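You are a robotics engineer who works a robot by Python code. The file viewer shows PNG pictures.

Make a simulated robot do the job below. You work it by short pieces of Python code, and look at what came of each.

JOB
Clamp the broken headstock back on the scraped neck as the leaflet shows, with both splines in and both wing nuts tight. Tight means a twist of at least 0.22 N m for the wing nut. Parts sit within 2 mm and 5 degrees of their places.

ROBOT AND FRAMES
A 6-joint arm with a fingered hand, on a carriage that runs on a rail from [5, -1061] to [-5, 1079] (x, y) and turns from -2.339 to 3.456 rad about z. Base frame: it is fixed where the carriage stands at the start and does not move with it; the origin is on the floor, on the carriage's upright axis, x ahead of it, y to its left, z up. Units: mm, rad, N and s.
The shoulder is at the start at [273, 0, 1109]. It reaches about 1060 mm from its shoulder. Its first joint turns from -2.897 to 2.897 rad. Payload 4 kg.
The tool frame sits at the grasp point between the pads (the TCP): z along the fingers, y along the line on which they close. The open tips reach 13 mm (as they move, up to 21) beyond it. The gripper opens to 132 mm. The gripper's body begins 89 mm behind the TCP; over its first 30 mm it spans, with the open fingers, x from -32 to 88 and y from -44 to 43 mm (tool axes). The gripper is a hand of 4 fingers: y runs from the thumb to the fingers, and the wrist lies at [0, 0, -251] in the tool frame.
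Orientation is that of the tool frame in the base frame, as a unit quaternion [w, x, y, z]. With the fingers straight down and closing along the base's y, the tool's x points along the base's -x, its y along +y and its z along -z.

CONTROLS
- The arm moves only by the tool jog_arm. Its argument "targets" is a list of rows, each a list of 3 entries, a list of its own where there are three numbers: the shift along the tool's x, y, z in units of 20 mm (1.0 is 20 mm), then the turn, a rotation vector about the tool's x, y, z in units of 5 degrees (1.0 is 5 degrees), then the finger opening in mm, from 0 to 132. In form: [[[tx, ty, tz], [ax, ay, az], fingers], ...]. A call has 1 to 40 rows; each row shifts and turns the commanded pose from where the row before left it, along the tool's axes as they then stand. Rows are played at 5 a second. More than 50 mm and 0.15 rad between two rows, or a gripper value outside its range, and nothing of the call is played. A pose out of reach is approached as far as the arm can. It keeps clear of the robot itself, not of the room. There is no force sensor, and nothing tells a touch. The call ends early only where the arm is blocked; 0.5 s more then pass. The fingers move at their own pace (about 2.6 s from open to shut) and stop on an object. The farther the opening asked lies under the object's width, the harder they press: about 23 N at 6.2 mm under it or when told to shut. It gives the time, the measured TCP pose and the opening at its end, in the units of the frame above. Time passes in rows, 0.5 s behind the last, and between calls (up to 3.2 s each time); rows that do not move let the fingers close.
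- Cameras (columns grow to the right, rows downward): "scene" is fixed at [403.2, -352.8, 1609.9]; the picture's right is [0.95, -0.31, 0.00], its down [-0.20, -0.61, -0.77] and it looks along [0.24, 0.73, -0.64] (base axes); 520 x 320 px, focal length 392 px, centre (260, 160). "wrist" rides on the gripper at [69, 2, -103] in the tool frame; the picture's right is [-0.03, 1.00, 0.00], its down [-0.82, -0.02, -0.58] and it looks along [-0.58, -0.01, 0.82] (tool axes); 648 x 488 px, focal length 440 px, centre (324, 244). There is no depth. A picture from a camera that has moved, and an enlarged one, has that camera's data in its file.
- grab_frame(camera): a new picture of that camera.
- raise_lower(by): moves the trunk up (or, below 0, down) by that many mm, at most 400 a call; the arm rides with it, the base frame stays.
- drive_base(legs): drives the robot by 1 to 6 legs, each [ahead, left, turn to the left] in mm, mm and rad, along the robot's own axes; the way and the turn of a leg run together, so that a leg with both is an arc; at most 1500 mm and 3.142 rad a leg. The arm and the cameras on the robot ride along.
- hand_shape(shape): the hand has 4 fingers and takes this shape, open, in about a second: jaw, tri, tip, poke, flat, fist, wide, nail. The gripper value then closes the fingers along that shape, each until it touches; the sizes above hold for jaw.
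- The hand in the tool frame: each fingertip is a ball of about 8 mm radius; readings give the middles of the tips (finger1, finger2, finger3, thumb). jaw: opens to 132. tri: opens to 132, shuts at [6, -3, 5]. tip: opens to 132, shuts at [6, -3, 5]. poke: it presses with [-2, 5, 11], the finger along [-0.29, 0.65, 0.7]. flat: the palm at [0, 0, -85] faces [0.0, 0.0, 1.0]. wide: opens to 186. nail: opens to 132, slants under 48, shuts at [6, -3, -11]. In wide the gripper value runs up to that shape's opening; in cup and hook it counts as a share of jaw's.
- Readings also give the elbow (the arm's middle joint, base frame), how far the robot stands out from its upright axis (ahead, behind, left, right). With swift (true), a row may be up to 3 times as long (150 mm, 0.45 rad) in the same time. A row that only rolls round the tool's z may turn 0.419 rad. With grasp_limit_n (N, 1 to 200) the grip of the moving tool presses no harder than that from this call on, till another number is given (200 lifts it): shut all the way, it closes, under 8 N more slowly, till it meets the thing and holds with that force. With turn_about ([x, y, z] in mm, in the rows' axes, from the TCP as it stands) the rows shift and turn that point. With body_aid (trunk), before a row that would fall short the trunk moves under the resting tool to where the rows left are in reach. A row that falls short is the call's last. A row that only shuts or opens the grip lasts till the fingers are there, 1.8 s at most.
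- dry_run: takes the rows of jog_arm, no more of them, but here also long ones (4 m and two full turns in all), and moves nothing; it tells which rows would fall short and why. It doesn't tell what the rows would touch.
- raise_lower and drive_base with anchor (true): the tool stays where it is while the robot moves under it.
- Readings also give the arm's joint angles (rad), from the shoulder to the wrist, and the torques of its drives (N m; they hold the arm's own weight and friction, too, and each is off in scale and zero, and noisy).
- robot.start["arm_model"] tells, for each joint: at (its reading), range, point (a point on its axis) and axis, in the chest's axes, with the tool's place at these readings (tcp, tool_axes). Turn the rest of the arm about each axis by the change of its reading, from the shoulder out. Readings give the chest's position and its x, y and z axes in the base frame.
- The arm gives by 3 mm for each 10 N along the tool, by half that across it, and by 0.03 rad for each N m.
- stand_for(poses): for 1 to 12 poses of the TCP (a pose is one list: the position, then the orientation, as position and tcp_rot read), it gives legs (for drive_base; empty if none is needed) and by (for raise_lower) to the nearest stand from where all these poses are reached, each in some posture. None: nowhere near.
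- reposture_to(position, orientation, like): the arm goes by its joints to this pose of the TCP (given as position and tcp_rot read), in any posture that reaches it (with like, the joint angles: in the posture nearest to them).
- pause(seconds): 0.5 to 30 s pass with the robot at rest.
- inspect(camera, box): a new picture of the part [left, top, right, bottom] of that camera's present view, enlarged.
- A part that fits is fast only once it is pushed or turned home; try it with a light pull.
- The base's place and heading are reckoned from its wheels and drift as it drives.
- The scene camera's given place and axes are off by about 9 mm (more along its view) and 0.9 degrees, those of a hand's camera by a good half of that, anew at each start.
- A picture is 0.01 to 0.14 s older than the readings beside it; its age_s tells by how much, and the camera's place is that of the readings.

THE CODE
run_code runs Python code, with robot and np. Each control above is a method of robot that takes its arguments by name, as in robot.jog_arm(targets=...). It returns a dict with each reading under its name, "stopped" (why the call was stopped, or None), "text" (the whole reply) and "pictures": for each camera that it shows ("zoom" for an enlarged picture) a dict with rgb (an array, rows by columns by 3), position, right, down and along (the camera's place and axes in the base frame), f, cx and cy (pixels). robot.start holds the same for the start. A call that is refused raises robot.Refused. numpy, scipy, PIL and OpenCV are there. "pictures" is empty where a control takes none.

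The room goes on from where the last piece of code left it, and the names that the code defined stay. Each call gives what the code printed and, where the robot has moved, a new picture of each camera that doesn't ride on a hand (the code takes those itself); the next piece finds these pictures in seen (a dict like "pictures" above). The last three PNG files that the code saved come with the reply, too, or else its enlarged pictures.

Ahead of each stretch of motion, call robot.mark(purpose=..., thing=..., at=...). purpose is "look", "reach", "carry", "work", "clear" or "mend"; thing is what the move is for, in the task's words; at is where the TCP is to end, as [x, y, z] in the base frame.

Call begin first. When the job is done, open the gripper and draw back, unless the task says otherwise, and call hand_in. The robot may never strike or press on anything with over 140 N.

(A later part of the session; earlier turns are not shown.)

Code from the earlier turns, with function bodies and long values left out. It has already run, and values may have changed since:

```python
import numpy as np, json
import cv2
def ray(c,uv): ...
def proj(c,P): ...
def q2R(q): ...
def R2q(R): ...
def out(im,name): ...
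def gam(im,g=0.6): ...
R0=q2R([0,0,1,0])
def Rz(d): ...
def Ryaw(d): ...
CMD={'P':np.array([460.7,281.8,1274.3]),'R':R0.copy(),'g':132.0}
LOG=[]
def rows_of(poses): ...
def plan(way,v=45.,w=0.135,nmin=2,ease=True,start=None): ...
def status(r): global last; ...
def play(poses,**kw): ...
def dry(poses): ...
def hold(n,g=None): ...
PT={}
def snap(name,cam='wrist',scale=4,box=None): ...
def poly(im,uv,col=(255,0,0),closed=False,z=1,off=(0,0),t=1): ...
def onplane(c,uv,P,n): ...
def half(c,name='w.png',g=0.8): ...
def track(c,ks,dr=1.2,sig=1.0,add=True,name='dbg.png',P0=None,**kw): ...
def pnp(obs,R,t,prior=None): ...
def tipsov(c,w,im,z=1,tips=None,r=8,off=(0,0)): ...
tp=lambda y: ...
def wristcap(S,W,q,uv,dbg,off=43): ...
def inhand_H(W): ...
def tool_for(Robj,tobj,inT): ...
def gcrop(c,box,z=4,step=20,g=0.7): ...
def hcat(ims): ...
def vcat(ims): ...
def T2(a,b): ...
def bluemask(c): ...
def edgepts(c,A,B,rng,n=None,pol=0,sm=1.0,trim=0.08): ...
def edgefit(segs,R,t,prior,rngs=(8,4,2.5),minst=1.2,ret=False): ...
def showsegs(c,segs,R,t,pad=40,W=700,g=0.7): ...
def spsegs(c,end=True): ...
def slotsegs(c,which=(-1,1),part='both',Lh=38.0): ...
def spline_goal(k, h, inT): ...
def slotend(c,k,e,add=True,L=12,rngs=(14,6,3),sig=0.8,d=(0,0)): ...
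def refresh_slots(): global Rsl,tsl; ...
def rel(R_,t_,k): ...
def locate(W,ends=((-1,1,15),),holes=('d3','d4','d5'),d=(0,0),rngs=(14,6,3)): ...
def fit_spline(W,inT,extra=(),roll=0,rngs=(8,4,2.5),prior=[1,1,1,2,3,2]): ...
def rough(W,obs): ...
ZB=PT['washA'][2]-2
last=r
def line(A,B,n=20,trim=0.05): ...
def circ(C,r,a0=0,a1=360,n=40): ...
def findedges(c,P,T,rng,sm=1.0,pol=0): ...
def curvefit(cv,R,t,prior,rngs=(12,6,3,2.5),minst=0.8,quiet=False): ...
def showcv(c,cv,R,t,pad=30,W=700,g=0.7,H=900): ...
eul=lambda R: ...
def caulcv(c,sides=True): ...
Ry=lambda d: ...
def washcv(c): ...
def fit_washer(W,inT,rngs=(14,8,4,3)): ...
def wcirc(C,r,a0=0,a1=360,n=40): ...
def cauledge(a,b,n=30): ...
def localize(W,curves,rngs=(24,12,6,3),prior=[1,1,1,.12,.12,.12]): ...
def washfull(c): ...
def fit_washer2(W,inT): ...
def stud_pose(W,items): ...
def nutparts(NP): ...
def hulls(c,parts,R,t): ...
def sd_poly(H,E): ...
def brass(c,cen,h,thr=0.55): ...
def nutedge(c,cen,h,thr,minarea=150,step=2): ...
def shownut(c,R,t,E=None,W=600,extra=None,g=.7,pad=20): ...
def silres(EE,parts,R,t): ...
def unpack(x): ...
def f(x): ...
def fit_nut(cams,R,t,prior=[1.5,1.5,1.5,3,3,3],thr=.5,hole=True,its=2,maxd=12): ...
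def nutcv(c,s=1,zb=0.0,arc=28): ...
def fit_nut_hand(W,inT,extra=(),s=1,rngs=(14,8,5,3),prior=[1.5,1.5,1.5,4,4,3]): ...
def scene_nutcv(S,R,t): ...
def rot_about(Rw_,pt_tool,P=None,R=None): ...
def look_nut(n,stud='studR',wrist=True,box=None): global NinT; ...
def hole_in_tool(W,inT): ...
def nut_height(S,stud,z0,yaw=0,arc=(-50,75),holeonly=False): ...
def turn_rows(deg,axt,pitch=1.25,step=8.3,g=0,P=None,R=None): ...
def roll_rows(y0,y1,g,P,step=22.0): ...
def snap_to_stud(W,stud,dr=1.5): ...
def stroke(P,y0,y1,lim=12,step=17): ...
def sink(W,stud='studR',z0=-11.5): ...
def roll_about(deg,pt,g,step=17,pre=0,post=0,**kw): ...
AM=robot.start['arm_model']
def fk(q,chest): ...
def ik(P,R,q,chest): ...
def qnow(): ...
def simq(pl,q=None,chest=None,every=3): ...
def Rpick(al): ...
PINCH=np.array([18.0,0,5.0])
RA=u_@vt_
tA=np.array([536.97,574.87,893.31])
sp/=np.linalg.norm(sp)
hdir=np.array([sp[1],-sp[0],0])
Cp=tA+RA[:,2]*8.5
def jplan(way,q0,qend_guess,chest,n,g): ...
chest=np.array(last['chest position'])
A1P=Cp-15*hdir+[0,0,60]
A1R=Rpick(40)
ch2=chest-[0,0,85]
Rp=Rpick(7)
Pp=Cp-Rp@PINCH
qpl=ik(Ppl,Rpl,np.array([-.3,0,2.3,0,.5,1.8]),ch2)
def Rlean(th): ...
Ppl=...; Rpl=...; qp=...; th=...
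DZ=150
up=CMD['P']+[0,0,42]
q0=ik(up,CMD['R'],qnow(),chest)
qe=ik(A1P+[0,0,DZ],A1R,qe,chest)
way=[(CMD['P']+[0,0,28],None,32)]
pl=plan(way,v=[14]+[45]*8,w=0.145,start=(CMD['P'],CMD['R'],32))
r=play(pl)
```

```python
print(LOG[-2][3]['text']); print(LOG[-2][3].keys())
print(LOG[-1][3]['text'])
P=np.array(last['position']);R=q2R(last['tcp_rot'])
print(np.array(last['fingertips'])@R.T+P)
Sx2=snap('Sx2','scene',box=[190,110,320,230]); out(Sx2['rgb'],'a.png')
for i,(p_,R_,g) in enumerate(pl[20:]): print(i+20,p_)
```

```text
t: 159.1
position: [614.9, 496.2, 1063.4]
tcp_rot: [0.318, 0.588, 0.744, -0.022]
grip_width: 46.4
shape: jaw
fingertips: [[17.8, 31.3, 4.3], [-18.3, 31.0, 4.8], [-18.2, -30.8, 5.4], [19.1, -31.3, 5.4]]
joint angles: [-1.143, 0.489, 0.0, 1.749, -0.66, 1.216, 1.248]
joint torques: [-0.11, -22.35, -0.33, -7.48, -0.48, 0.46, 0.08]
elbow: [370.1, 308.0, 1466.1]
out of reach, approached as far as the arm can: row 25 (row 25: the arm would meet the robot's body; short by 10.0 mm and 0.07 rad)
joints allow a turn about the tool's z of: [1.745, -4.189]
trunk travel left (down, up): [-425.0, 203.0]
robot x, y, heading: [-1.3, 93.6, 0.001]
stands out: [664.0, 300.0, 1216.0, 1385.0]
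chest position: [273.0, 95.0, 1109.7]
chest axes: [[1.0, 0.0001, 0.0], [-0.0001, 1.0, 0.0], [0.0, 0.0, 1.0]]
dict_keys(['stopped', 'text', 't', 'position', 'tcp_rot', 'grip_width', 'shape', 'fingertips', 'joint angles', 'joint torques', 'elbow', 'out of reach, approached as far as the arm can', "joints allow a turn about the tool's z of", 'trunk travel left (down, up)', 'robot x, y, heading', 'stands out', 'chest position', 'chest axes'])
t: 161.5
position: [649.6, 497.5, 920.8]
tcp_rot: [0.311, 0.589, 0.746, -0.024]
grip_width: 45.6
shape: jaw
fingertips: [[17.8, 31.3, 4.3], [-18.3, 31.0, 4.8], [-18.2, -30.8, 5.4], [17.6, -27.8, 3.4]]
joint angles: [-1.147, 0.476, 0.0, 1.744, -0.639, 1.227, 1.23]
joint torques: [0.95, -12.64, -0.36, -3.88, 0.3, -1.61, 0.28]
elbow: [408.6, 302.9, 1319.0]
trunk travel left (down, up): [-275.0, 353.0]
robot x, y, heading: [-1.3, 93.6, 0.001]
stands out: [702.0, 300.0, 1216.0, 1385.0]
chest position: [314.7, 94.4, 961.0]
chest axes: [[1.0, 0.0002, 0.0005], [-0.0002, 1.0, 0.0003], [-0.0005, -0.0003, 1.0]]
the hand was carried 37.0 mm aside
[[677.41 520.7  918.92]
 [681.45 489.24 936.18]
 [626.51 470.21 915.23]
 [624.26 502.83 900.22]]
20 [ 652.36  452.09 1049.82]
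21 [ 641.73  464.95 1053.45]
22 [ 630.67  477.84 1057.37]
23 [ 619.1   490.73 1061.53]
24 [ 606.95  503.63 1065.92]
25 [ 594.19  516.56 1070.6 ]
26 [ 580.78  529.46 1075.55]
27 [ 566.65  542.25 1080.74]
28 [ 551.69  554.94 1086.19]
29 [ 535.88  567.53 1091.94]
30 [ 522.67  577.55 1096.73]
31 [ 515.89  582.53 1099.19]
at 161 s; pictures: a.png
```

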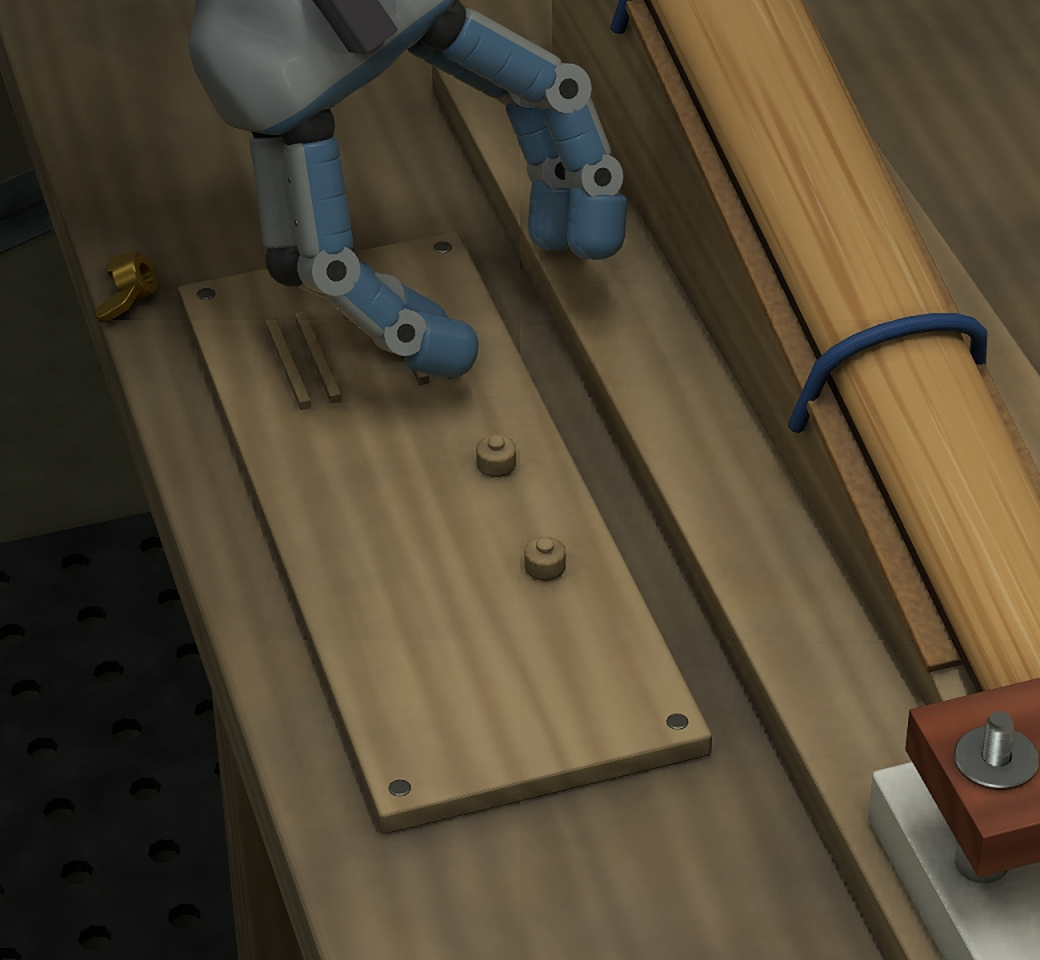

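```python
def pose7(P,R): return [float(x) for x in np.r_[P,R2q(R)]]
print(R2q(R0))
Rpl=Rlean(35); Ppl=PT['studL']+[0,0,4.5]-Rpl@PINCH
poses=[pose7(A1P,A1R),pose7(Pp,Rp),pose7(Ppl,Rpl),pose7(PT['studL']+[0,18,0],Ryaw(-90)),pose7(PT['studR']+[0,18,0],Ryaw(-90))]
for ps in (poses[:1],poses[:2],poses):
    try:
        r=robot.stand_for(poses=ps); print(r['text'])
    except Exception as e: print('ERR',e)
def chest_of(y0,psi,rad=316,z=961): return np.array([-1.3+rad*np.cos(psi),y0+rad*np.sin(psi),z])
def ikw(P,R,q,ch,psi):
    Q=Rz(np.degrees(psi)); return ik(Q.T@(P-ch),Q.T@R,q,np.zeros(3))
for y0 in (0,94,200):
  for psi in (0.5,0.6,0.7,0.8):
    ch=chest_of(y0,psi)
    a=ikw(A1P,A1R,np.array([-.9,.5,2.,-.9,1.3,.7]),ch,psi); b=ikw(Pp,Rp,a,ch,psi)
    c_=ikw(Ppl,Rpl,np.array([.8,-.2,2.3,.3,.5,1.]),ch,psi); d_=ikw(PT['studL']+[0,18,0],Ryaw(-90),np.array([.6,0,2.,0,.9,0]),ch,psi); e_=ikw(PT['studR']+[0,18,0],Ryaw(-90),d_,ch,psi)
    print(y0,psi,'A1',a,'pick',b,'place',c_,'L',d_,'R',e_[:3])
```

```text
[0.0, 0.0, 1.0, 0.0]
legs: []
by: 200.0
legs: []
by: 200.0
legs: []
by: 200.0
0 0.5 A1 [-0.95  0.39  1.93 -0.9   1.25  0.72] pick [-1.04  0.71  1.96 -1.24  1.6   1.13] place [ 0.37 -0.22  2.45 -0.25  0.32  1.91] L [0.37 0.1  1.97 0.   1.07 0.13] R [0.4  0.32 1.67]
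0 0.6 A1 [-0.81  0.34  2.01 -0.93  1.21  0.73] pick [-0.9   0.68  2.05 -1.27  1.57  1.17] place [ 0.57 -0.19  2.41 -0.06  0.3   1.65] L [0.54 0.13 1.93 0.   1.08 0.06] R [0.55 0.35 1.62]
0 0.7 A1 [-0.66  0.3   2.07 -0.97  1.17  0.73] pick [-0.76  0.65  2.12 -1.31  1.54  1.21] place [ 0.75 -0.14  2.37  0.1   0.3   1.43] L [0.7  0.17 1.88 0.   1.09 0.  ] R [0.7  0.39 1.56]
0 0.8 A1 [-0.5   0.27  2.12 -1.01  1.13  0.72] pick [-0.6   0.63  2.18 -1.36  1.51  1.24] place [ 0.92 -0.08  2.32  0.23  0.31  1.25] L [ 0.84  0.22  1.81  0.    1.11 -0.04] R [0.84 0.45 1.48]
94 0.5 A1 [-0.93  0.21  2.21 -0.95  1.18  0.8 ] pick [-1.03  0.6   2.25 -1.24  1.54  1.3 ] place [ 0.72 -0.21  2.44  0.38  0.34  1.04] L [ 0.59  0.1   1.97  0.    1.07 -0.09] R [0.57 0.32 1.68]
94 0.6 A1 [-0.77  0.17  2.27 -0.99  1.14  0.79] pick [-0.89  0.58  2.33 -1.29  1.51  1.34] place [ 0.89 -0.16  2.39  0.49  0.36  0.87] L [ 0.75  0.14  1.92  0.    1.08 -0.15] R [0.72 0.36 1.61]
94 0.7 A1 [-0.61  0.13  2.33 -1.03  1.1   0.78] pick [-0.73  0.56  2.39 -1.35  1.49  1.38] place [ 1.05 -0.09  2.33  0.56  0.38  0.75] L [ 0.9   0.19  1.85  0.    1.1  -0.2 ] R [0.86 0.41 1.53]
94 0.8 A1 [-0.43  0.1   2.37 -1.08  1.05  0.77] pick [-0.56  0.54  2.45 -1.42  1.47  1.42] place [ 1.19 -0.03  2.26  0.6   0.4   0.69] L [ 1.03  0.25  1.77  0.    1.12 -0.23] R [0.99 0.47 1.44]
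200 0.5 A1 [-0.87  0.    2.48 -1.    1.11  0.84] pick [-1.02  0.52  2.55 -1.27  1.47  1.5 ] place [ 1.05 -0.11  2.35  0.72  0.48  0.44] L [ 0.83  0.15  1.91  0.    1.08 -0.33] R [0.77 0.36 1.61]
200 0.6 A1 [-0.7  -0.04  2.54 -1.05  1.07  0.82] pick [-0.85  0.5   2.62 -1.34  1.45  1.55] place [ 1.19 -0.05  2.28  0.74  0.5   0.39] L [ 0.97  0.2   1.84  0.    1.1  -0.37] R [0.91 0.41 1.53]
200 0.7 A1 [-0.5  -0.09  2.58 -1.12  1.02  0.79] pick [-0.67  0.49  2.68 -1.43  1.44  1.6 ] place [1.32 0.02 2.2  0.74 0.52 0.37] L [ 1.1   0.26  1.76  0.    1.12 -0.4 ] R [1.04 0.47 1.43]
200 0.8 A1 [-0.29 -0.11  2.61 -1.19  0.96  0.75] pick [-0.47  0.49  2.72 -1.54  1.45  1.64] place [1.44 0.09 2.12 0.73 0.54 0.37] L [ 1.23  0.33  1.66  0.    1.15 -0.43] R [1.16 0.54 1.32]
at 161 s; pictures: scene
```

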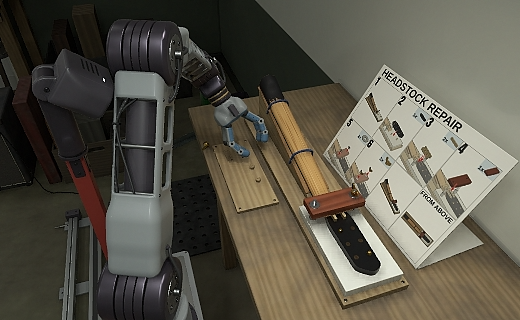

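```python
CMD['P']=np.array([656.6,495.6,914.7]); CMD['R']=q2R(LOG[-2][3]['tcp_rot']); CMD['g']=46.4
pl=plan([(CMD['P']+[-5,0,45],None,None),(A1P,A1R,47),(Pp,Rp,47)])
r=dry(pl)
chest=np.array(last['chest position'])
q=qnow()
for i,(p_,R_,g) in enumerate(pl):
    q=ik(p_,R_,q,chest); print(i+1,q)
# swing about the first joint to both sides at several elevations
def swing(qa,qb,n=30):
    pl=[(CMD['P']+[0,0,45],CMD['R'],47),(CMD['P']+[0,0,90],CMD['R'],47)]
    qs=ik(pl[-1][0],pl[-1][1],qnow(),chest); Q=[qs,qs]
    for s in np.linspace(0,1,13)[1:]: Q.append(qs+(qa-qs)*s)
    for s in np.linspace(0,1,27)[1:]: Q.append(qa+(qb-qa)*s)
    pl+= [(*fk(q,chest)[:2],47) for q in Q[2:]]
    r=robot.dry_run(targets=rows_of(pl)); print(r['text']); return Q
qa=np.array([-.3,-.15,2.35,0,.4,1.2]); qb=qa.copy(); qb[0]=1.6
Q=swing(qa,qb); print([round(q[0],2) for q in Q])
```

```text
14 would fall short: row 1, 2, 3, 4, 5, 6, 7, 8, 9 (row 1: the arm would meet the robot's body; short by 20.0 mm and 0.0 rad; the last pose is in reach with the trunk moved by 50.0 mm; with body_aid the robot looks for a place from which the rows are in reach)
fingertips at the last pose, as now bent (base frame): [[538.0, 609.0, 888.0], [542.0, 607.0, 924.0], [521.0, 549.0, 924.0], [517.0, 553.0, 889.0]]
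1 [-1.15  0.46  1.73 -0.65  1.25  1.22]
2 [-1.16  0.43  1.72 -0.65  1.29  1.18]
3 [-1.2   0.43  1.74 -0.69  1.3   1.11]
4 [-1.27  0.43  1.75 -0.72  1.32  1.06]
5 [-1.34  0.45  1.75 -0.74  1.34  1.  ]
6 [-1.41  0.47  1.74 -0.76  1.36  0.93]
7 [-1.47  0.49  1.73 -0.78  1.37  0.86]
8 [-1.51  0.5   1.73 -0.81  1.37  0.78]
9 [-1.54  0.5   1.76 -0.85  1.36  0.72]
10 [-1.57  0.55  1.76 -0.94  1.43  0.8 ]
11 [-1.59  0.62  1.77 -1.02  1.5   0.88]
12 [-1.61  0.7   1.77 -1.1   1.58  0.95]
13 [-1.61  0.76  1.77 -1.15  1.64  1.01]
14 [-1.61  0.79  1.77 -1.18  1.67  1.03]
would fall short: row 1, 2 (row 1: the arm would meet the robot's body; short by 41.0 mm and 0.0 rad; another posture of the arm reaches the last pose; with body_aid the robot looks for a place from which the rows are in reach)
fingertips at the last pose, as now bent (base frame): [[272.0, -361.0, 987.0], [260.0, -332.0, 970.0], [318.0, -315.0, 959.0], [327.0, -343.0, 977.0]]
[np.float64(-1.14), np.float64(-1.14), np.float64(-1.07), np.float64(-1.0), np.float64(-0.93), np.float64(-0.86), np.float64(-0.79), np.float64(-0.72), np.float64(-0.65), np.float64(-0.58), np.float64(-0.51), np.float64(-0.44), np.float64(-0.37), np.float64(-0.3), np.float64(-0.23), np.float64(-0.15), np.float64(-0.08), np.float64(-0.01), np.float64(0.07), np.float64(0.14), np.float64(0.21), np.float64(0.28), np.float64(0.36), np.float64(0.43), np.float64(0.5), np.float64(0.58), np.float64(0.65), np.float64(0.72), np.float64(0.8), np.float64(0.87), np.float64(0.94), np.float64(1.02), np.float64(1.09), np.float64(1.16), np.float64(1.23), np.float64(1.31), np.float64(1.38), np.float64(1.45), np.float64(1.53), np.float64(1.6)]
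at 161 s; pictures: scene
```

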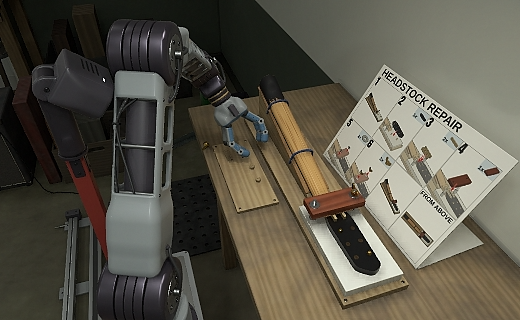

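```python
for y0,psi,z,rad_ in [(94,0,961,316),(0,0,961,316),(94,.3,961,316),(94,.4,961,316),(94,.5,961,316),(94,.6,961,316),(50,.6,961,316)]:
    ch=chest_of(y0,psi,rad_,z)
    a=ikw(A1P,A1R,np.array([-.9,.5,2.,-.9,1.3,.7]),ch,psi); b=ikw(Pp,Rp,a,ch,psi)
    o=[]
    for th in (32,37):
        Rl=Rlean(th); o.append(ikw(PT['studL']+[0,0,4.5]-Rl@PINCH,Rl,np.array([psi*1.5-.3,-.2,2.3,psi-.5,.4,2-psi*2]),ch,psi))
    print(y0,psi,'A1',a[:3],'pick',b[:3],'place',o[0],o[1])
```

```text
94 0 A1 [-1.53  0.49  1.75] pick [-1.61  0.79  1.77] place [-0.37 -0.27  2.46 -0.45  0.47  2.29] [-0.4  -0.29  2.52 -0.67  0.39  2.53]
0 0 A1 [-1.54  0.69  1.39] pick [-1.6   0.95  1.4 ] place [-0.67 -0.15  2.36 -0.65  0.58  2.72] [-0.7  -0.16  2.41 -0.86  0.54  2.95]
94 0.3 A1 [-1.2   0.32  2.05] pick [-1.29  0.67  2.08] place [ 0.3  -0.28  2.46  0.    0.4   1.57] [ 0.3  -0.3   2.53  0.    0.27  1.57]
94 0.4 A1 [-1.07  0.26  2.13] pick [-1.16  0.63  2.17] place [ 0.51 -0.24  2.44  0.15  0.4   1.33] [ 0.52 -0.27  2.5   0.27  0.28  1.22]
94 0.5 A1 [-0.93  0.21  2.21] pick [-1.03  0.6   2.25] place [ 0.71 -0.2   2.4   0.28  0.41  1.14] [ 0.72 -0.22  2.46  0.47  0.3   0.94]
94 0.6 A1 [-0.77  0.17  2.27] pick [-0.89  0.58  2.33] place [ 0.88 -0.14  2.35  0.37  0.42  0.99] [ 0.9  -0.16  2.41  0.6   0.32  0.76]
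50 0.6 A1 [-0.79  0.25  2.15] pick [-0.89  0.62  2.2 ] place [ 0.74 -0.17  2.37  0.2   0.39  1.27] [ 0.75 -0.19  2.43  0.34  0.27  1.12]
at 161 s; pictures: none, as the robot has not moved
```

```python
def handpts(g):
    h=g/2; L=[]
    for sx_ in (-18,18):
        for sy_ in (-1,1):
            L+=[(sx_,sy_*(8+h),5,8.3),(sx_,sy_*(h+21),-11,10),(sx_,sy_*(h+33),-28,10),(sx_,sy_*(h+42),-45,12)]
    L+=[(a,b,c_,12) for a in (-25,25) for b in (-38,38) for c_ in (-85,-130)]
    L+=[(76,b,c_,16) for b in (-10,12) for c_ in (-100,-115)]+[(0,0,-170,42),(0,0,-251,55),(-45,0,-160,20)]
    return np.array(L,float)
def sdbox(X,lo,hi):
    d=np.maximum(np.array(lo)-X,X-np.array(hi)); return np.linalg.norm(np.maximum(d,0),axis=1)+np.minimum(d.max(1),0)
def clearance(P,R,g):
    H=handpts(g); X=H[:,:3]@R.T+P; D={}
    D['table']=sdbox(X,(515,-600,840),(1100,900,ZB)); D['tray']=sdbox(X,(547,285,880),(657,565,892)); D['pegs']=sdbox(X,(570,360,880),(635,530,904)); D['board']=sdbox(X,(677,-50,880),(830,680,898))
    top=991+(X[:,1]-361)*.255; d=np.stack([np.maximum(718-X[:,0],X[:,0]-792),np.maximum(225-X[:,1],X[:,1]-662),(X[:,2]-top)*.97],1); D['neck']=np.linalg.norm(np.maximum(d,0),axis=1)+np.minimum(d.max(1),0)
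    D['caul']=sdbox(X,(688,161,945),(820,213,967.5)); D['stud']=sdbox(X,(700,183,900),(708,191,983)); D['nutB']=sdbox(X,(786,169,967),(822,206,990)); D['jig']=sdbox(X,(690,-40,880),(818,235,935))
    k=min(D,key=lambda k:(D[k]-H[:,3]).min()); return round(float((D[k]-H[:,3]).min()),1),k
def play(poses,**kw):
    for i in range(0,len(poses),40):
        ch=poses[i:i+40]
        r=robot.jog_arm(targets=rows_of(ch),**kw)
        CMD['P'],CMD['R'],CMD['g']=np.array(ch[-1][0]),ch[-1][1],ch[-1][2]
        status(r)
        if r['stopped'] or 'out of reach' in r['text']:
            print('STOPPED',r['text']); raise RuntimeError('move ended short')
    return r
A1P=Cp-16*hdir+[0,0,44]; A1R=Rpick(33)
qs=ik(CMD['P'],CMD['R'],qnow(),chest); qA=ik(A1P,A1R,np.array([-1.55,.55,1.75,-.9,1.4,.8]),chest); print(qs,qA)
way=[]
for s,b in zip((.06,.2,.4,.6,.8,1),(.55,.95,1,.8,.4,0)):
    q=qs+(qA-qs)*s+b*np.array([0,.05,-.15,0,0,0]); p_,R_,_=fk(q,chest); way.append((p_,R_,47))
way[-1]=(A1P,A1R,47)
pl1=plan(way,v=35); q=qs
for p_,R_,g in pl1:
    q=ik(p_,R_,q,chest); print(p_,q,clearance(p_,R_,g))
r=dry(pl1+plan([(Pp,Rp,47)],start=pl1[-1]))
```

```text
[-1.14  0.49  1.75 -0.66  1.21  1.25] [-1.57  0.56  1.77 -0.93  1.4   0.8 ]
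[659.98 508.91 918.49] [-1.15  0.5   1.72 -0.67  1.22  1.24] (-11.2, 'pegs')
[660.81 535.09 925.23] [-1.17  0.52  1.66 -0.68  1.23  1.21] (-1.0, 'pegs')
[647.54 565.55 931.77] [-1.23  0.55  1.61 -0.72  1.25  1.15] (6.7, 'tray')
[626.81 581.8  933.85] [-1.29  0.56  1.6  -0.75  1.28  1.09] (11.7, 'tray')
[604.49 589.64 934.03] [-1.35  0.57  1.62 -0.79  1.31  1.03] (14.0, 'tray')
[582.08 592.84 933.77] [-1.4   0.57  1.64 -0.82  1.33  0.98] (13.8, 'tray')
[560.41 590.41 932.81] [-1.45  0.57  1.68 -0.86  1.35  0.92] (12.9, 'tray')
[539.35 587.08 932.5 ] [-1.5   0.56  1.72 -0.89  1.37  0.87] (22.2, 'table')
[522.98 584.34 932.84] [-1.55  0.56  1.75 -0.92  1.39  0.83] (25.4, 'table')
[514.95 582.87 933.19] [-1.57  0.56  1.77 -0.93  1.4   0.8 ] (25.4, 'table')
15 would fall short: row 2, 3, 4, 5, 6, 7, 8, 9, 10 (row 2: the arm would meet the robot's body; short by 17.0 mm and 0.035 rad; the last pose is in reach with the trunk moved by 50.0 mm; with body_aid the robot looks for a place from which the rows are in reach)
fingertips at the last pose, as now bent (base frame): [[538.0, 608.0, 888.0], [542.0, 607.0, 924.0], [521.0, 549.0, 924.0], [517.0, 553.0, 889.0]]
at 161 s; pictures: scene
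```

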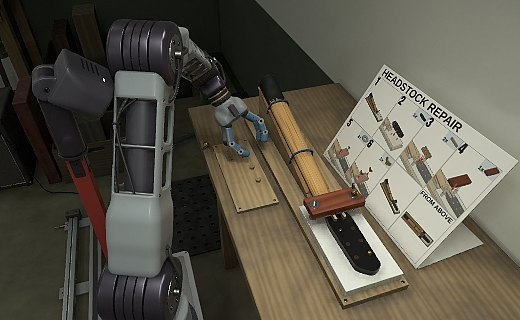

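```python
import re
for q2,q4 in [(0.0,2.2),(.2,2.2),(.35,2.1),(.5,2.1),(.6,2.1),(.7,2.1)]:
    qa=np.array([-.7,q2,q4,-.9,1.3,.9]); Q=[qs+np.array([.1,0,0,0,0,0]),qs+np.array([.3,0,0,0,0,0])]
    Q+=[Q[-1]+(qa-Q[-1])*s for s in (.25,.5,.75,1)]
    q1s=np.arange(-.75,-1.72,-.04)
    Q+=[np.r_[a,qa[1:]] for a in q1s]
    pl=[(*fk(q,chest)[:2],47) for q in Q]
    r=robot.dry_run(targets=rows_of(pl)); m_=re.search(r'would fall short: row ([\d, ]+)',r['text'])
    print(q2, [round(Q[int(k)-1][0],2) for k in m_.group(1).strip().split(',')][:3] if m_ else 'free', r['text'][:160].replace('\n',' '))
```

```text
0.0 [np.float64(-1.27), np.float64(-1.31), np.float64(-1.35)] would fall short: row 20, 21, 22, 23, 24, 25, 26, 27, 28, 29, 30, 31 (row 20: the arm would meet the robot's body; short by 10.0 mm and 0.017 rad; the last pose
0.2 [np.float64(-1.27), np.float64(-1.31), np.float64(-1.35)] would fall short: row 20, 21, 22, 23, 24, 25, 26, 27, 28, 29, 30, 31 (row 20: the arm would meet the robot's body; short by 6.0 mm and 0.017 rad; the last pose 
0.35 [np.float64(-1.07), np.float64(-1.11), np.float64(-1.15)] would fall short: row 15, 16, 17, 18, 19, 20, 21, 22, 23, 24, 25, 26, 27, 28, 29, 30, 31 (row 15: the arm would meet the robot's body; short by 9.0 mm and 0.017
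0.5 [np.float64(-1.19), np.float64(-1.23), np.float64(-1.27)] would fall short: row 18, 19, 20, 21, 22, 23, 24, 25, 26, 27, 28, 29, 30, 31 (row 18: the arm would meet the robot's body; short by 15.0 mm and 0.035 rad; the l
0.6 [np.float64(-1.23), np.float64(-1.27), np.float64(-1.31)] would fall short: row 19, 20, 21, 22, 23, 24, 25, 26, 27, 28, 29, 30, 31 (row 19: the arm would meet the robot's body; short by 6.0 mm and 0.017 rad; the last p
0.7 [np.float64(-1.39), np.float64(-1.43), np.float64(-1.47)] would fall short: row 23, 24, 25, 26, 27, 28, 29, 30, 31 (row 23: the arm would meet the robot's body; short by 4.0 mm and 0.017 rad; the last pose is in reach
at 161 s; pictures: scene
```

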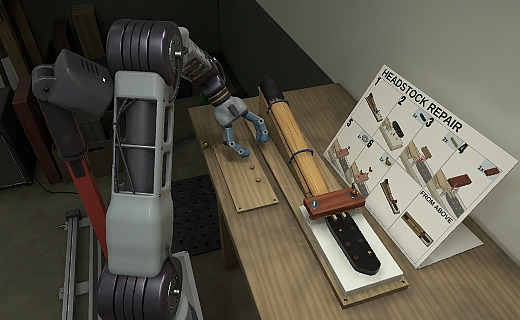

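```python
robot.mark(purpose='mend',thing='lift the hand off the tray, for the second wing nut',at=[644.,496.,960.])
r=robot.raise_lower(by=45); print(r['text'])
CMD['P']=np.array(r['position'],float); CMD['R']=q2R(r['tcp_rot']); status(r)
W57=snap('W57',scale=2); S57=snap('S57','scene',box=[190,100,320,220])
robot.mark(purpose='reach',thing='second wing nut (turn the carriage toward it)',at=[float(x) for x in CMD['P']])
r=robot.drive_base(legs=[[0,0,0.65]],anchor=True); print(r['text']); status(r)
CMD['P']=np.array(r['position'],float); CMD['R']=q2R(r['tcp_rot'])
W58=snap('W58',scale=2); S58=snap('S58','scene',box=[190,100,320,220])
out(hcat([half(W57['rgb']),half(W58['rgb'])]),'a.png'); out(hcat([half(S57['rgb']),half(S58['rgb'])]),'b.png')
```

```text
t: 162.6
position: [653.9, 496.1, 958.6]
tcp_rot: [0.318, 0.589, 0.743, -0.023]
grip_width: 45.9
shape: jaw
fingertips: [[17.8, 31.3, 4.3], [-18.3, 31.0, 4.8], [-18.2, -30.8, 5.4], [19.5, -31.8, 6.0]]
joint angles: [-1.136, 0.492, 0.0, 1.744, -0.661, 1.215, 1.243]
joint torques: [-1.04, -22.17, -0.56, -7.88, -0.61, 0.49, 0.03]
elbow: [405.4, 309.9, 1360.3]
trunk travel left (down, up): [-320.0, 308.0]
robot x, y, heading: [-1.3, 93.6, 0.001]
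stands out: [703.0, 300.0, 1216.0, 1385.0]
chest position: [307.3, 93.4, 1005.6]
chest axes: [[1.0, 0.0001, 0.0], [-0.0001, 1.0, 0.0], [0.0, 0.0, 1.0]]
t=162.6 stop=None P=[653.9 496.1 958.6] dP=[0. 0. 0.] dR=[0. 0. 0.] w=45.9 q=[-1.136, 0.492, 0.0, 1.744, -0.661, 1.215, 1.243]
t: 168.4
position: [654.7, 491.6, 959.5]
tcp_rot: [0.317, 0.591, 0.742, -0.02]
grip_width: 45.9
shape: jaw
fingertips: [[17.8, 31.3, 4.3], [-18.3, 31.0, 4.8], [-18.2, -30.8, 5.4], [19.5, -31.8, 6.0]]
joint angles: [-0.169, 0.257, 0.0, 2.126, -0.838, 0.946, 1.162]
joint torques: [-0.45, -16.79, -0.3, -6.57, -0.55, 0.34, 0.02]
elbow: [346.8, 385.2, 1404.7]
trunk travel left (down, up): [-320.0, 308.0]
robot x, y, heading: [-1.0, 93.5, 0.642]
stands out: [832.0, 946.0, 1053.0, 1177.0]
chest position: [246.1, 278.8, 1004.7]
chest axes: [[0.7996, 0.6005, 0.0], [-0.6005, 0.7996, 0.0], [0.0, 0.0, 1.0]]
t=168.4 stop=None P=[654.7 491.6 959.5] dP=[ 0.8 -4.5  0.9] dR=[ 0.39 -0.16 -0.13] w=45.9 q=[-0.169, 0.257, 0.0, 2.126, -0.838, 0.946, 1.162]
Traceback (most recent call last):
  File "code112", line 9, in <module>
    out(hcat([half(W57['rgb']),half(W58['rgb'])]),'a.png'); out(hcat([half(S57['rgb']),half(S58['rgb'])]),'b.png')
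              ~~~~^^^^^^^^^^^^
  File "code14", line 10, in half
    def half(c,name='w.png',g=0.8): out(gam(cv2.resize(c['rgb'],None,fx=1296/c['rgb'].shape[1],fy=1296/c['rgb'].shape[1],interpolation=cv2.INTER_AREA),g),name)
                                                       ~^^^^^^^
IndexError: only integers, slices (`:`), ellipsis (`...`), numpy.newaxis (`None`) and integer or boolean arrays are valid indices
at 168 s; pictures: scene, 998_zoom.png, 999_zoom.png, 1000_zoom.png
```

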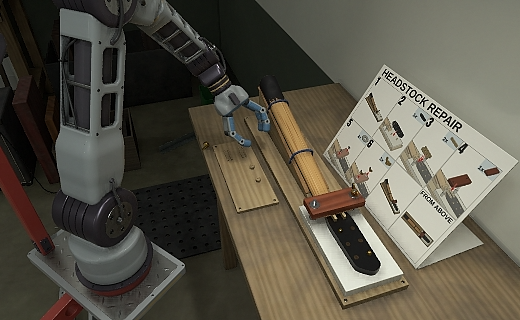

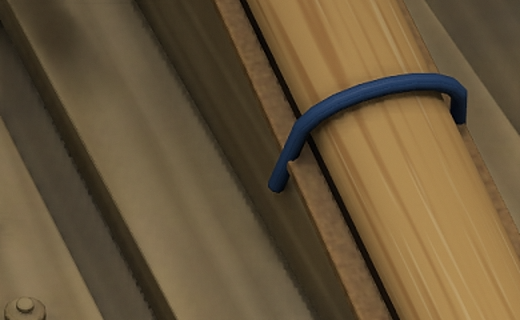

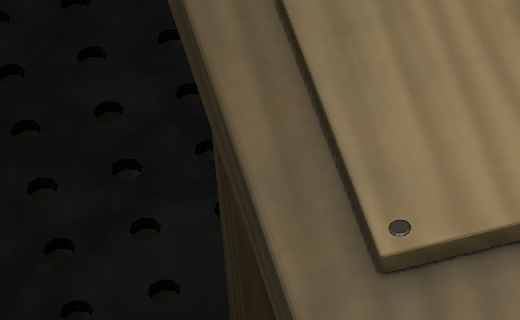

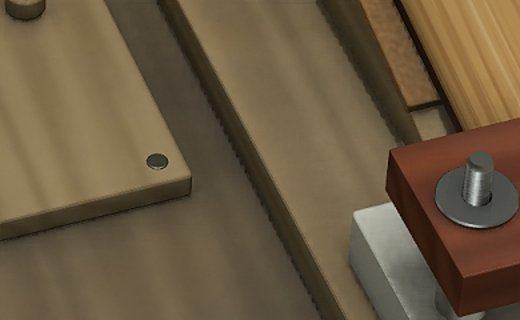

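```python
print({k:np.round(v,1) for k,v in PT.items()})
def ov(c,names,g=.7):
    im=gam(c['rgb'],g).copy()
    for k in names:
        X=np.array(PT[k]); 
        if (X-c['position'])@c['along']>10:
            u=proj(c,X[None])[0]; cv2.drawMarker(im,(int(u[0]),int(u[1])),(0,255,0),cv2.MARKER_CROSS,14,1); cv2.putText(im,k,(int(u[0])+6,int(u[1])-6),0,.5,(0,255,0),1)
    return im
out(ov(W57,PT),'a.png'); out(ov(W58,PT),'b.png')
def tipov(S):
    im=gam(S['rgb'],.8).copy(); X=S['tips']@S['R'].T+S['tcp']
    for x_ in X:
        u=proj(S,x_[None])[0]; rr=8*S['f']/((x_-S['position'])@S['along']); cv2.circle(im,(int(u[0]),int(u[1])),int(rr),(255,0,0),1)
    return im
out(hcat([tipov(S57)[:600,:700],tipov(S58)[:600,:700]]),'c.png')
```

```text
{'washA': array([555. , 235.7, 883.7]), 'scr1': array([557.3, 295.5, 892.1]), 'scr2': array([649.2, 296. , 892.1]), 'scr3': array([555.8, 557.6, 892.1]), 'scr4': array([647.9, 558.2, 892.1]), 'pin1': array([739.3, 120.5, 944.2]), 'pin2': array([769.5,  48.7, 944.2]), 'studL': array([704. , 187.3, 982.8]), 'studR': array([804.1, 187.9, 982.8]), 'h1': array([598.7, 174. , 897.9]), 'h2': array([626.7, 184.8, 897.9]), 'h3': array([611.8, 140.4, 897.9]), 'h4': array([639.8, 151.2, 897.9]), 'h5': array([624.8, 106.8, 897.9]), 'h6': array([652.8, 117.7, 897.9]), 'scarfL': array([727.1, 160.9, 921.9]), 'scarfR': array([780.9, 161.2, 921.9]), 'slLa': array([739.3, 224.8, 937.7]), 'slLb': array([745.8, 224.8, 937.7]), 'ch2': array([768.6, 120.6, 965.6]), 'ch3': array([738.9,  84.4, 965.4]), 'ch4': array([768.9,  84.6, 965.6]), 'ch5': array([739.1,  48.4, 965.4]), 'ch6': array([769.1,  48.6, 965.5]), 'slLn': array([742.2, 225.5, 937.9]), 'slRn': array([765.2, 225.6, 937.9]), 'd3': array([739.5,  84.4, 937.8]), 'd4': array([769.5,  84.5, 937.8]),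 'd5': array([739.7,  48.4, 937.8])}
at 168 s; pictures: a.png, b.png, c.png
```

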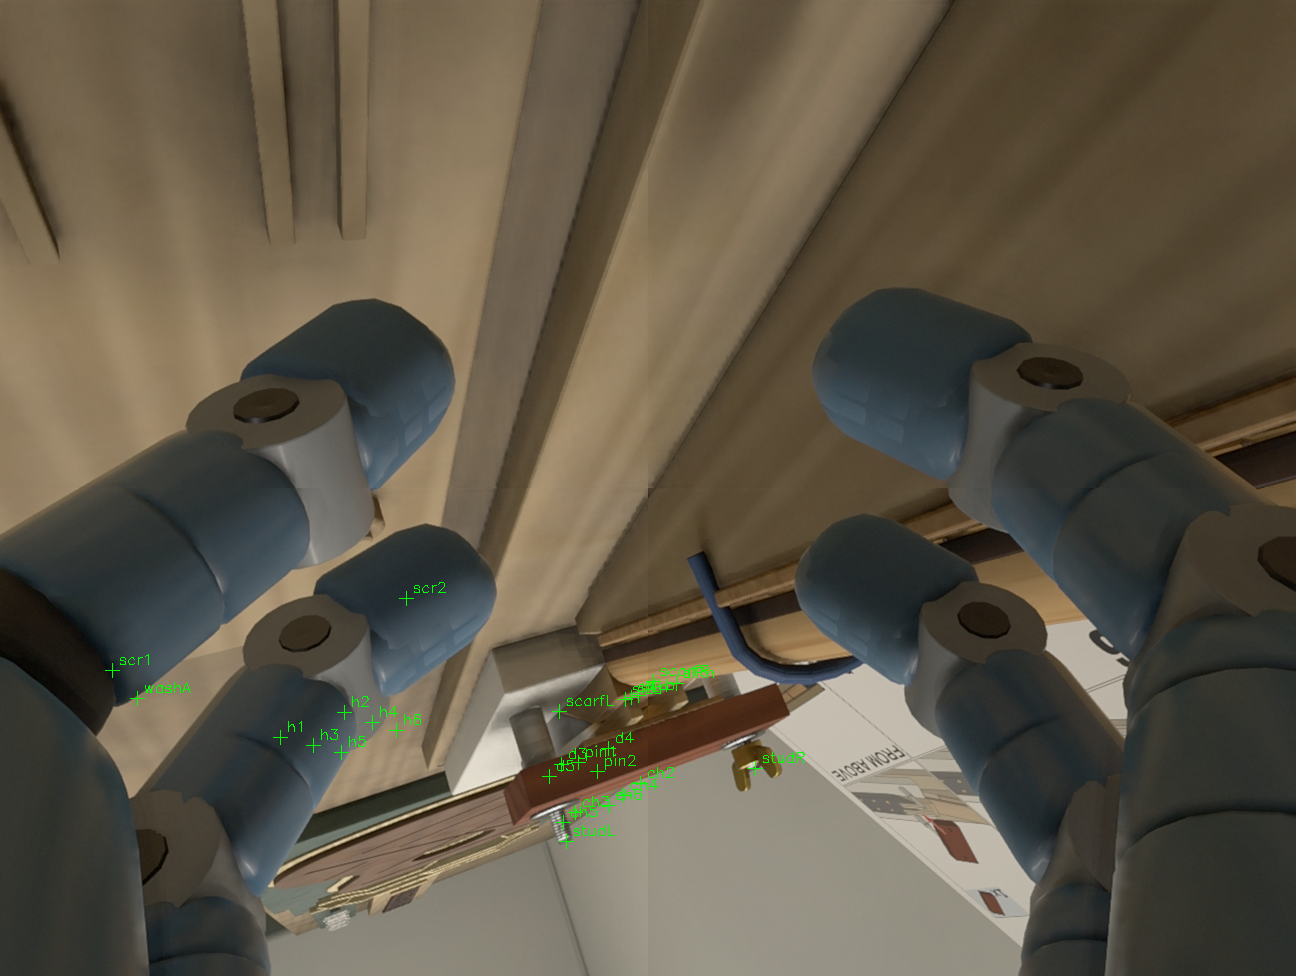

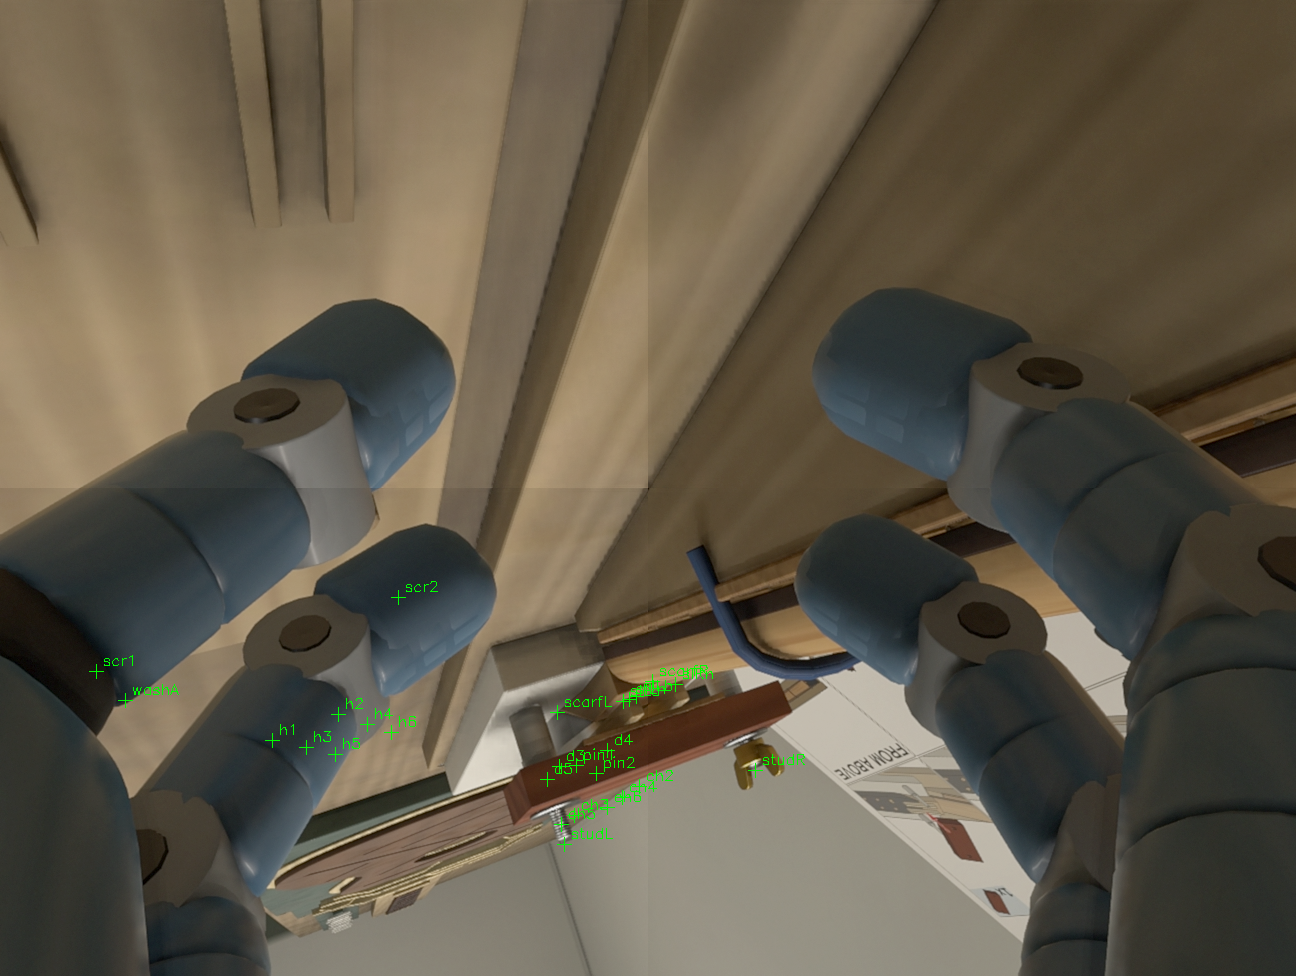

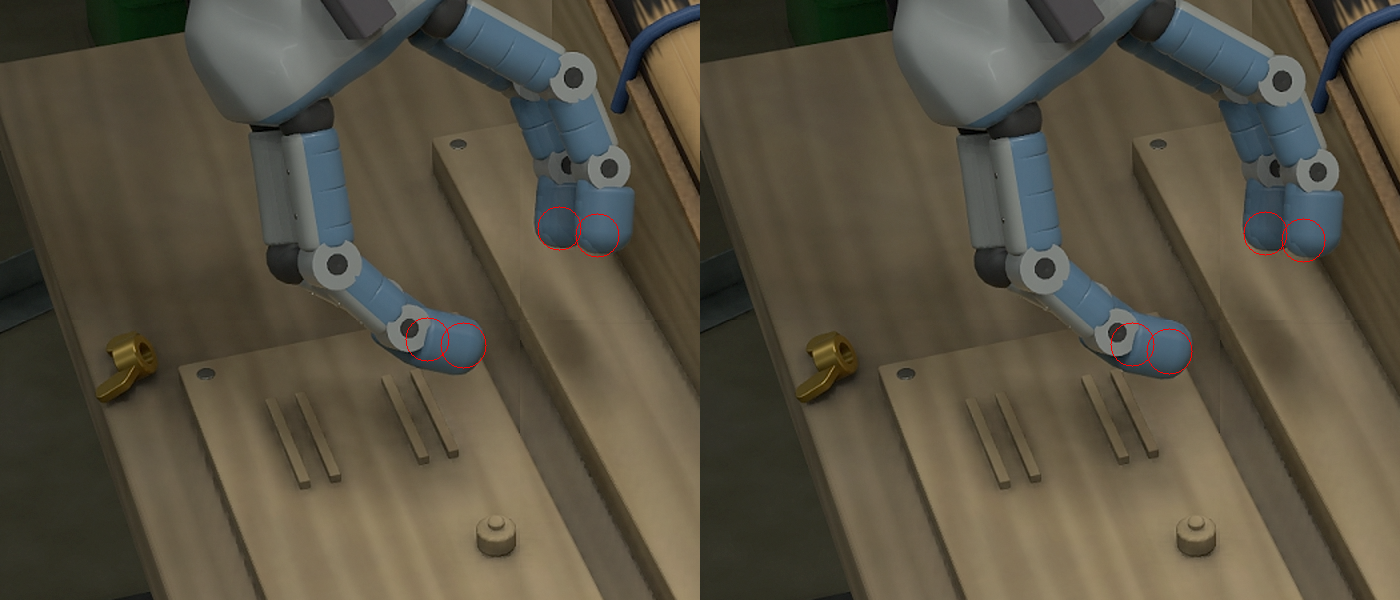

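```python
W=W58; im=gam(W['rgb'],.6).copy()
def t2w(X,W): return np.array(X,float)@W['tR'].T+W['tP']
for tp_ in W['tips']:
    C=t2w(tp_,W); d=C-W['position']; L=np.linalg.norm(d); d/=L; e1=np.cross(d,[0,0,1]); e1/=np.linalg.norm(e1); e2=np.cross(d,e1)
    th=np.linspace(0,2*np.pi,60)
    for rr,col in ((8,(255,0,0)),(10,(255,255,0))):
        poly(im,proj(W,C+rr*(np.cos(th)[:,None]*e1+np.sin(th)[:,None]*e2)),col=col)
out(cv2.resize(im[230:760,150:1200],None,fx=1.3,fy=1.3),'a.png')
# hinge caps of the distal joints: front pair and rear pair
cp=W['tR'].T@(W['position']-W['tP']); print('cam in tool',cp)
for uv in [(1050,373),(985,619),(267,405),(304,632)]:
    d=W['tR'].T@ray(W,np.array(uv,float))[1] if isinstance(ray(W,np.array(uv,float)),tuple) else W['tR'].T@ray(W,np.array(uv,float))
    print(uv,[cp+d*(x-cp[0])/d[0] for x in ((26,28,30) if uv[1]<500 else (-10,-8,-6))])
```

```text
cam in tool [ 73.28   2.13 -97.04]
(1050, 373) [array([ 26.  ,  45.72, -10.5 ]), array([ 28.  ,  43.88, -14.16]), array([ 30.  ,  42.03, -17.82])]
(985, 619) [array([-10.  ,  45.26, -11.97]), array([ -8.  ,  44.22, -14.01]), array([ -6.  ,  43.18, -16.06])]
(267, 405) [array([ 26.  , -40.14, -13.93]), array([ 28.  , -38.35, -17.45]), array([ 30.  , -36.57, -20.96])]
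(304, 632) [array([-10.  , -45.73, -12.09]), array([ -8.  , -44.59, -14.13]), array([ -6.  , -43.44, -16.17])]
at 168 s; pictures: a.png
```

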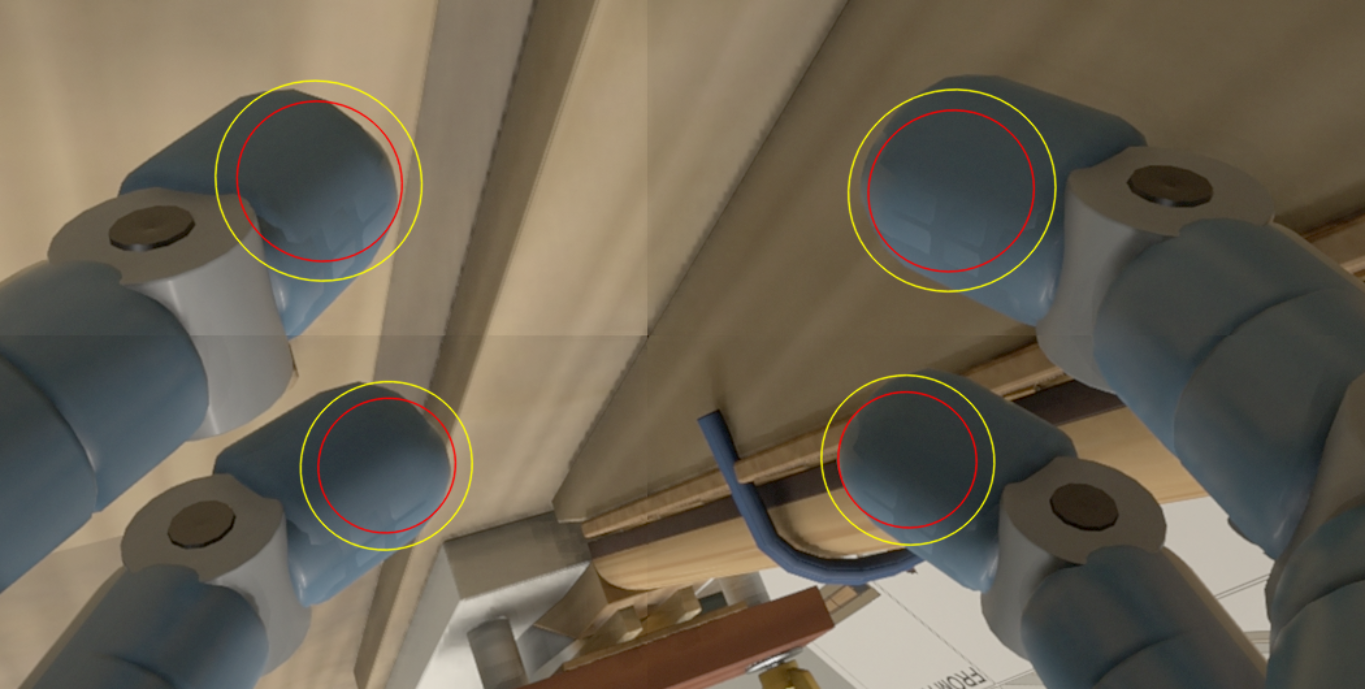

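```python
PSI=0.642; chest=np.array(last['chest position'])
def ik2(P,R,q): return ikw(P,R,q,chest,PSI)
def fk2(q):
    p_,R_,_=fk(q,np.zeros(3)); Q=Rz(np.degrees(PSI)); return Q@p_+chest,Q@R_
def check(pl,show=False):
    q=qnow(); Q=[q]; C=[]
    for p_,R_,g in pl: Q.append(ik2(p_,R_,Q[-1])); C.append(clearance(p_,R_,g))
    Q=np.array(Q); print('rows',len(pl),'qmin',Q.min(0),'qmax',Q.max(0),'step',np.abs(np.diff(Q,axis=0)).max(0),'end',Q[-1],'clear',min(C),'at',int(np.argmin([c[0] for c in C])))
    if show:
        for (p_,R_,g),q,c_ in zip(pl,Q[1:],C): print(p_,q,c_)
    return Q[-1]
def go(pl,**kw):
    r=robot.dry_run(targets=rows_of(pl[:40]))
    if 'would fall short' in r['text']: print(r['text']); raise RuntimeError('dry run fails')
    return play(pl,**kw)
print(fk2(qnow())[0],last['position'])
CMD['g']=46.4
A1P=Cp-15*hdir+[0,0,52]; A1R=Rpick(36)
pl=plan([(A1P,A1R,47)],v=40); check(pl)
Rp=Rpick(7); Pp=np.r_[Cp[:2],ZB+10.3]-Rp@PINCH
r=dry(pl+plan([(Pp,Rp,47)],start=pl[-1]))
robot.mark(purpose='reach',thing='second wing nut',at=[float(x) for x in A1P])
r=go(pl)
W59=snap('W59',scale=3); S59=snap('S59','scene',box=[180,110,245,170])
half(W59,'a.png')
out(hcat([shownut(W59,RA,tA,W=600,pad=80),shownut(S59,RA,tA,W=500,pad=80)]),'b.png')
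```

```text
[656.51 490.78 958.74] [654.7, 491.6, 959.5]
rows 9 qmin [-0.72  0.25  2.13 -1.12  0.95  1.  ] qmax [-0.17  0.3   2.33 -0.84  1.09  1.16] step [0.08 0.01 0.03 0.05 0.02 0.03] end [-0.72  0.3   2.33 -1.12  1.09  1.  ] clear (16.2, 'pegs') at 3
15 every row is in reach
fingertips at the last pose, as now bent (base frame): [[541.0, 608.0, 891.0], [545.0, 607.0, 927.0], [524.0, 548.0, 927.0], [520.0, 548.0, 890.0]]
t=171.3 stop=None P=[517.2 583.9 939. ] dP=[ 1.31  1.37 -2.19] dR=[-0.13  0.16 -0.11] w=45.9 q=[-0.716, 0.307, 0.0, 2.328, -1.124, 1.091, 0.997]
at 171 s; pictures: scene, a.png, b.png
```

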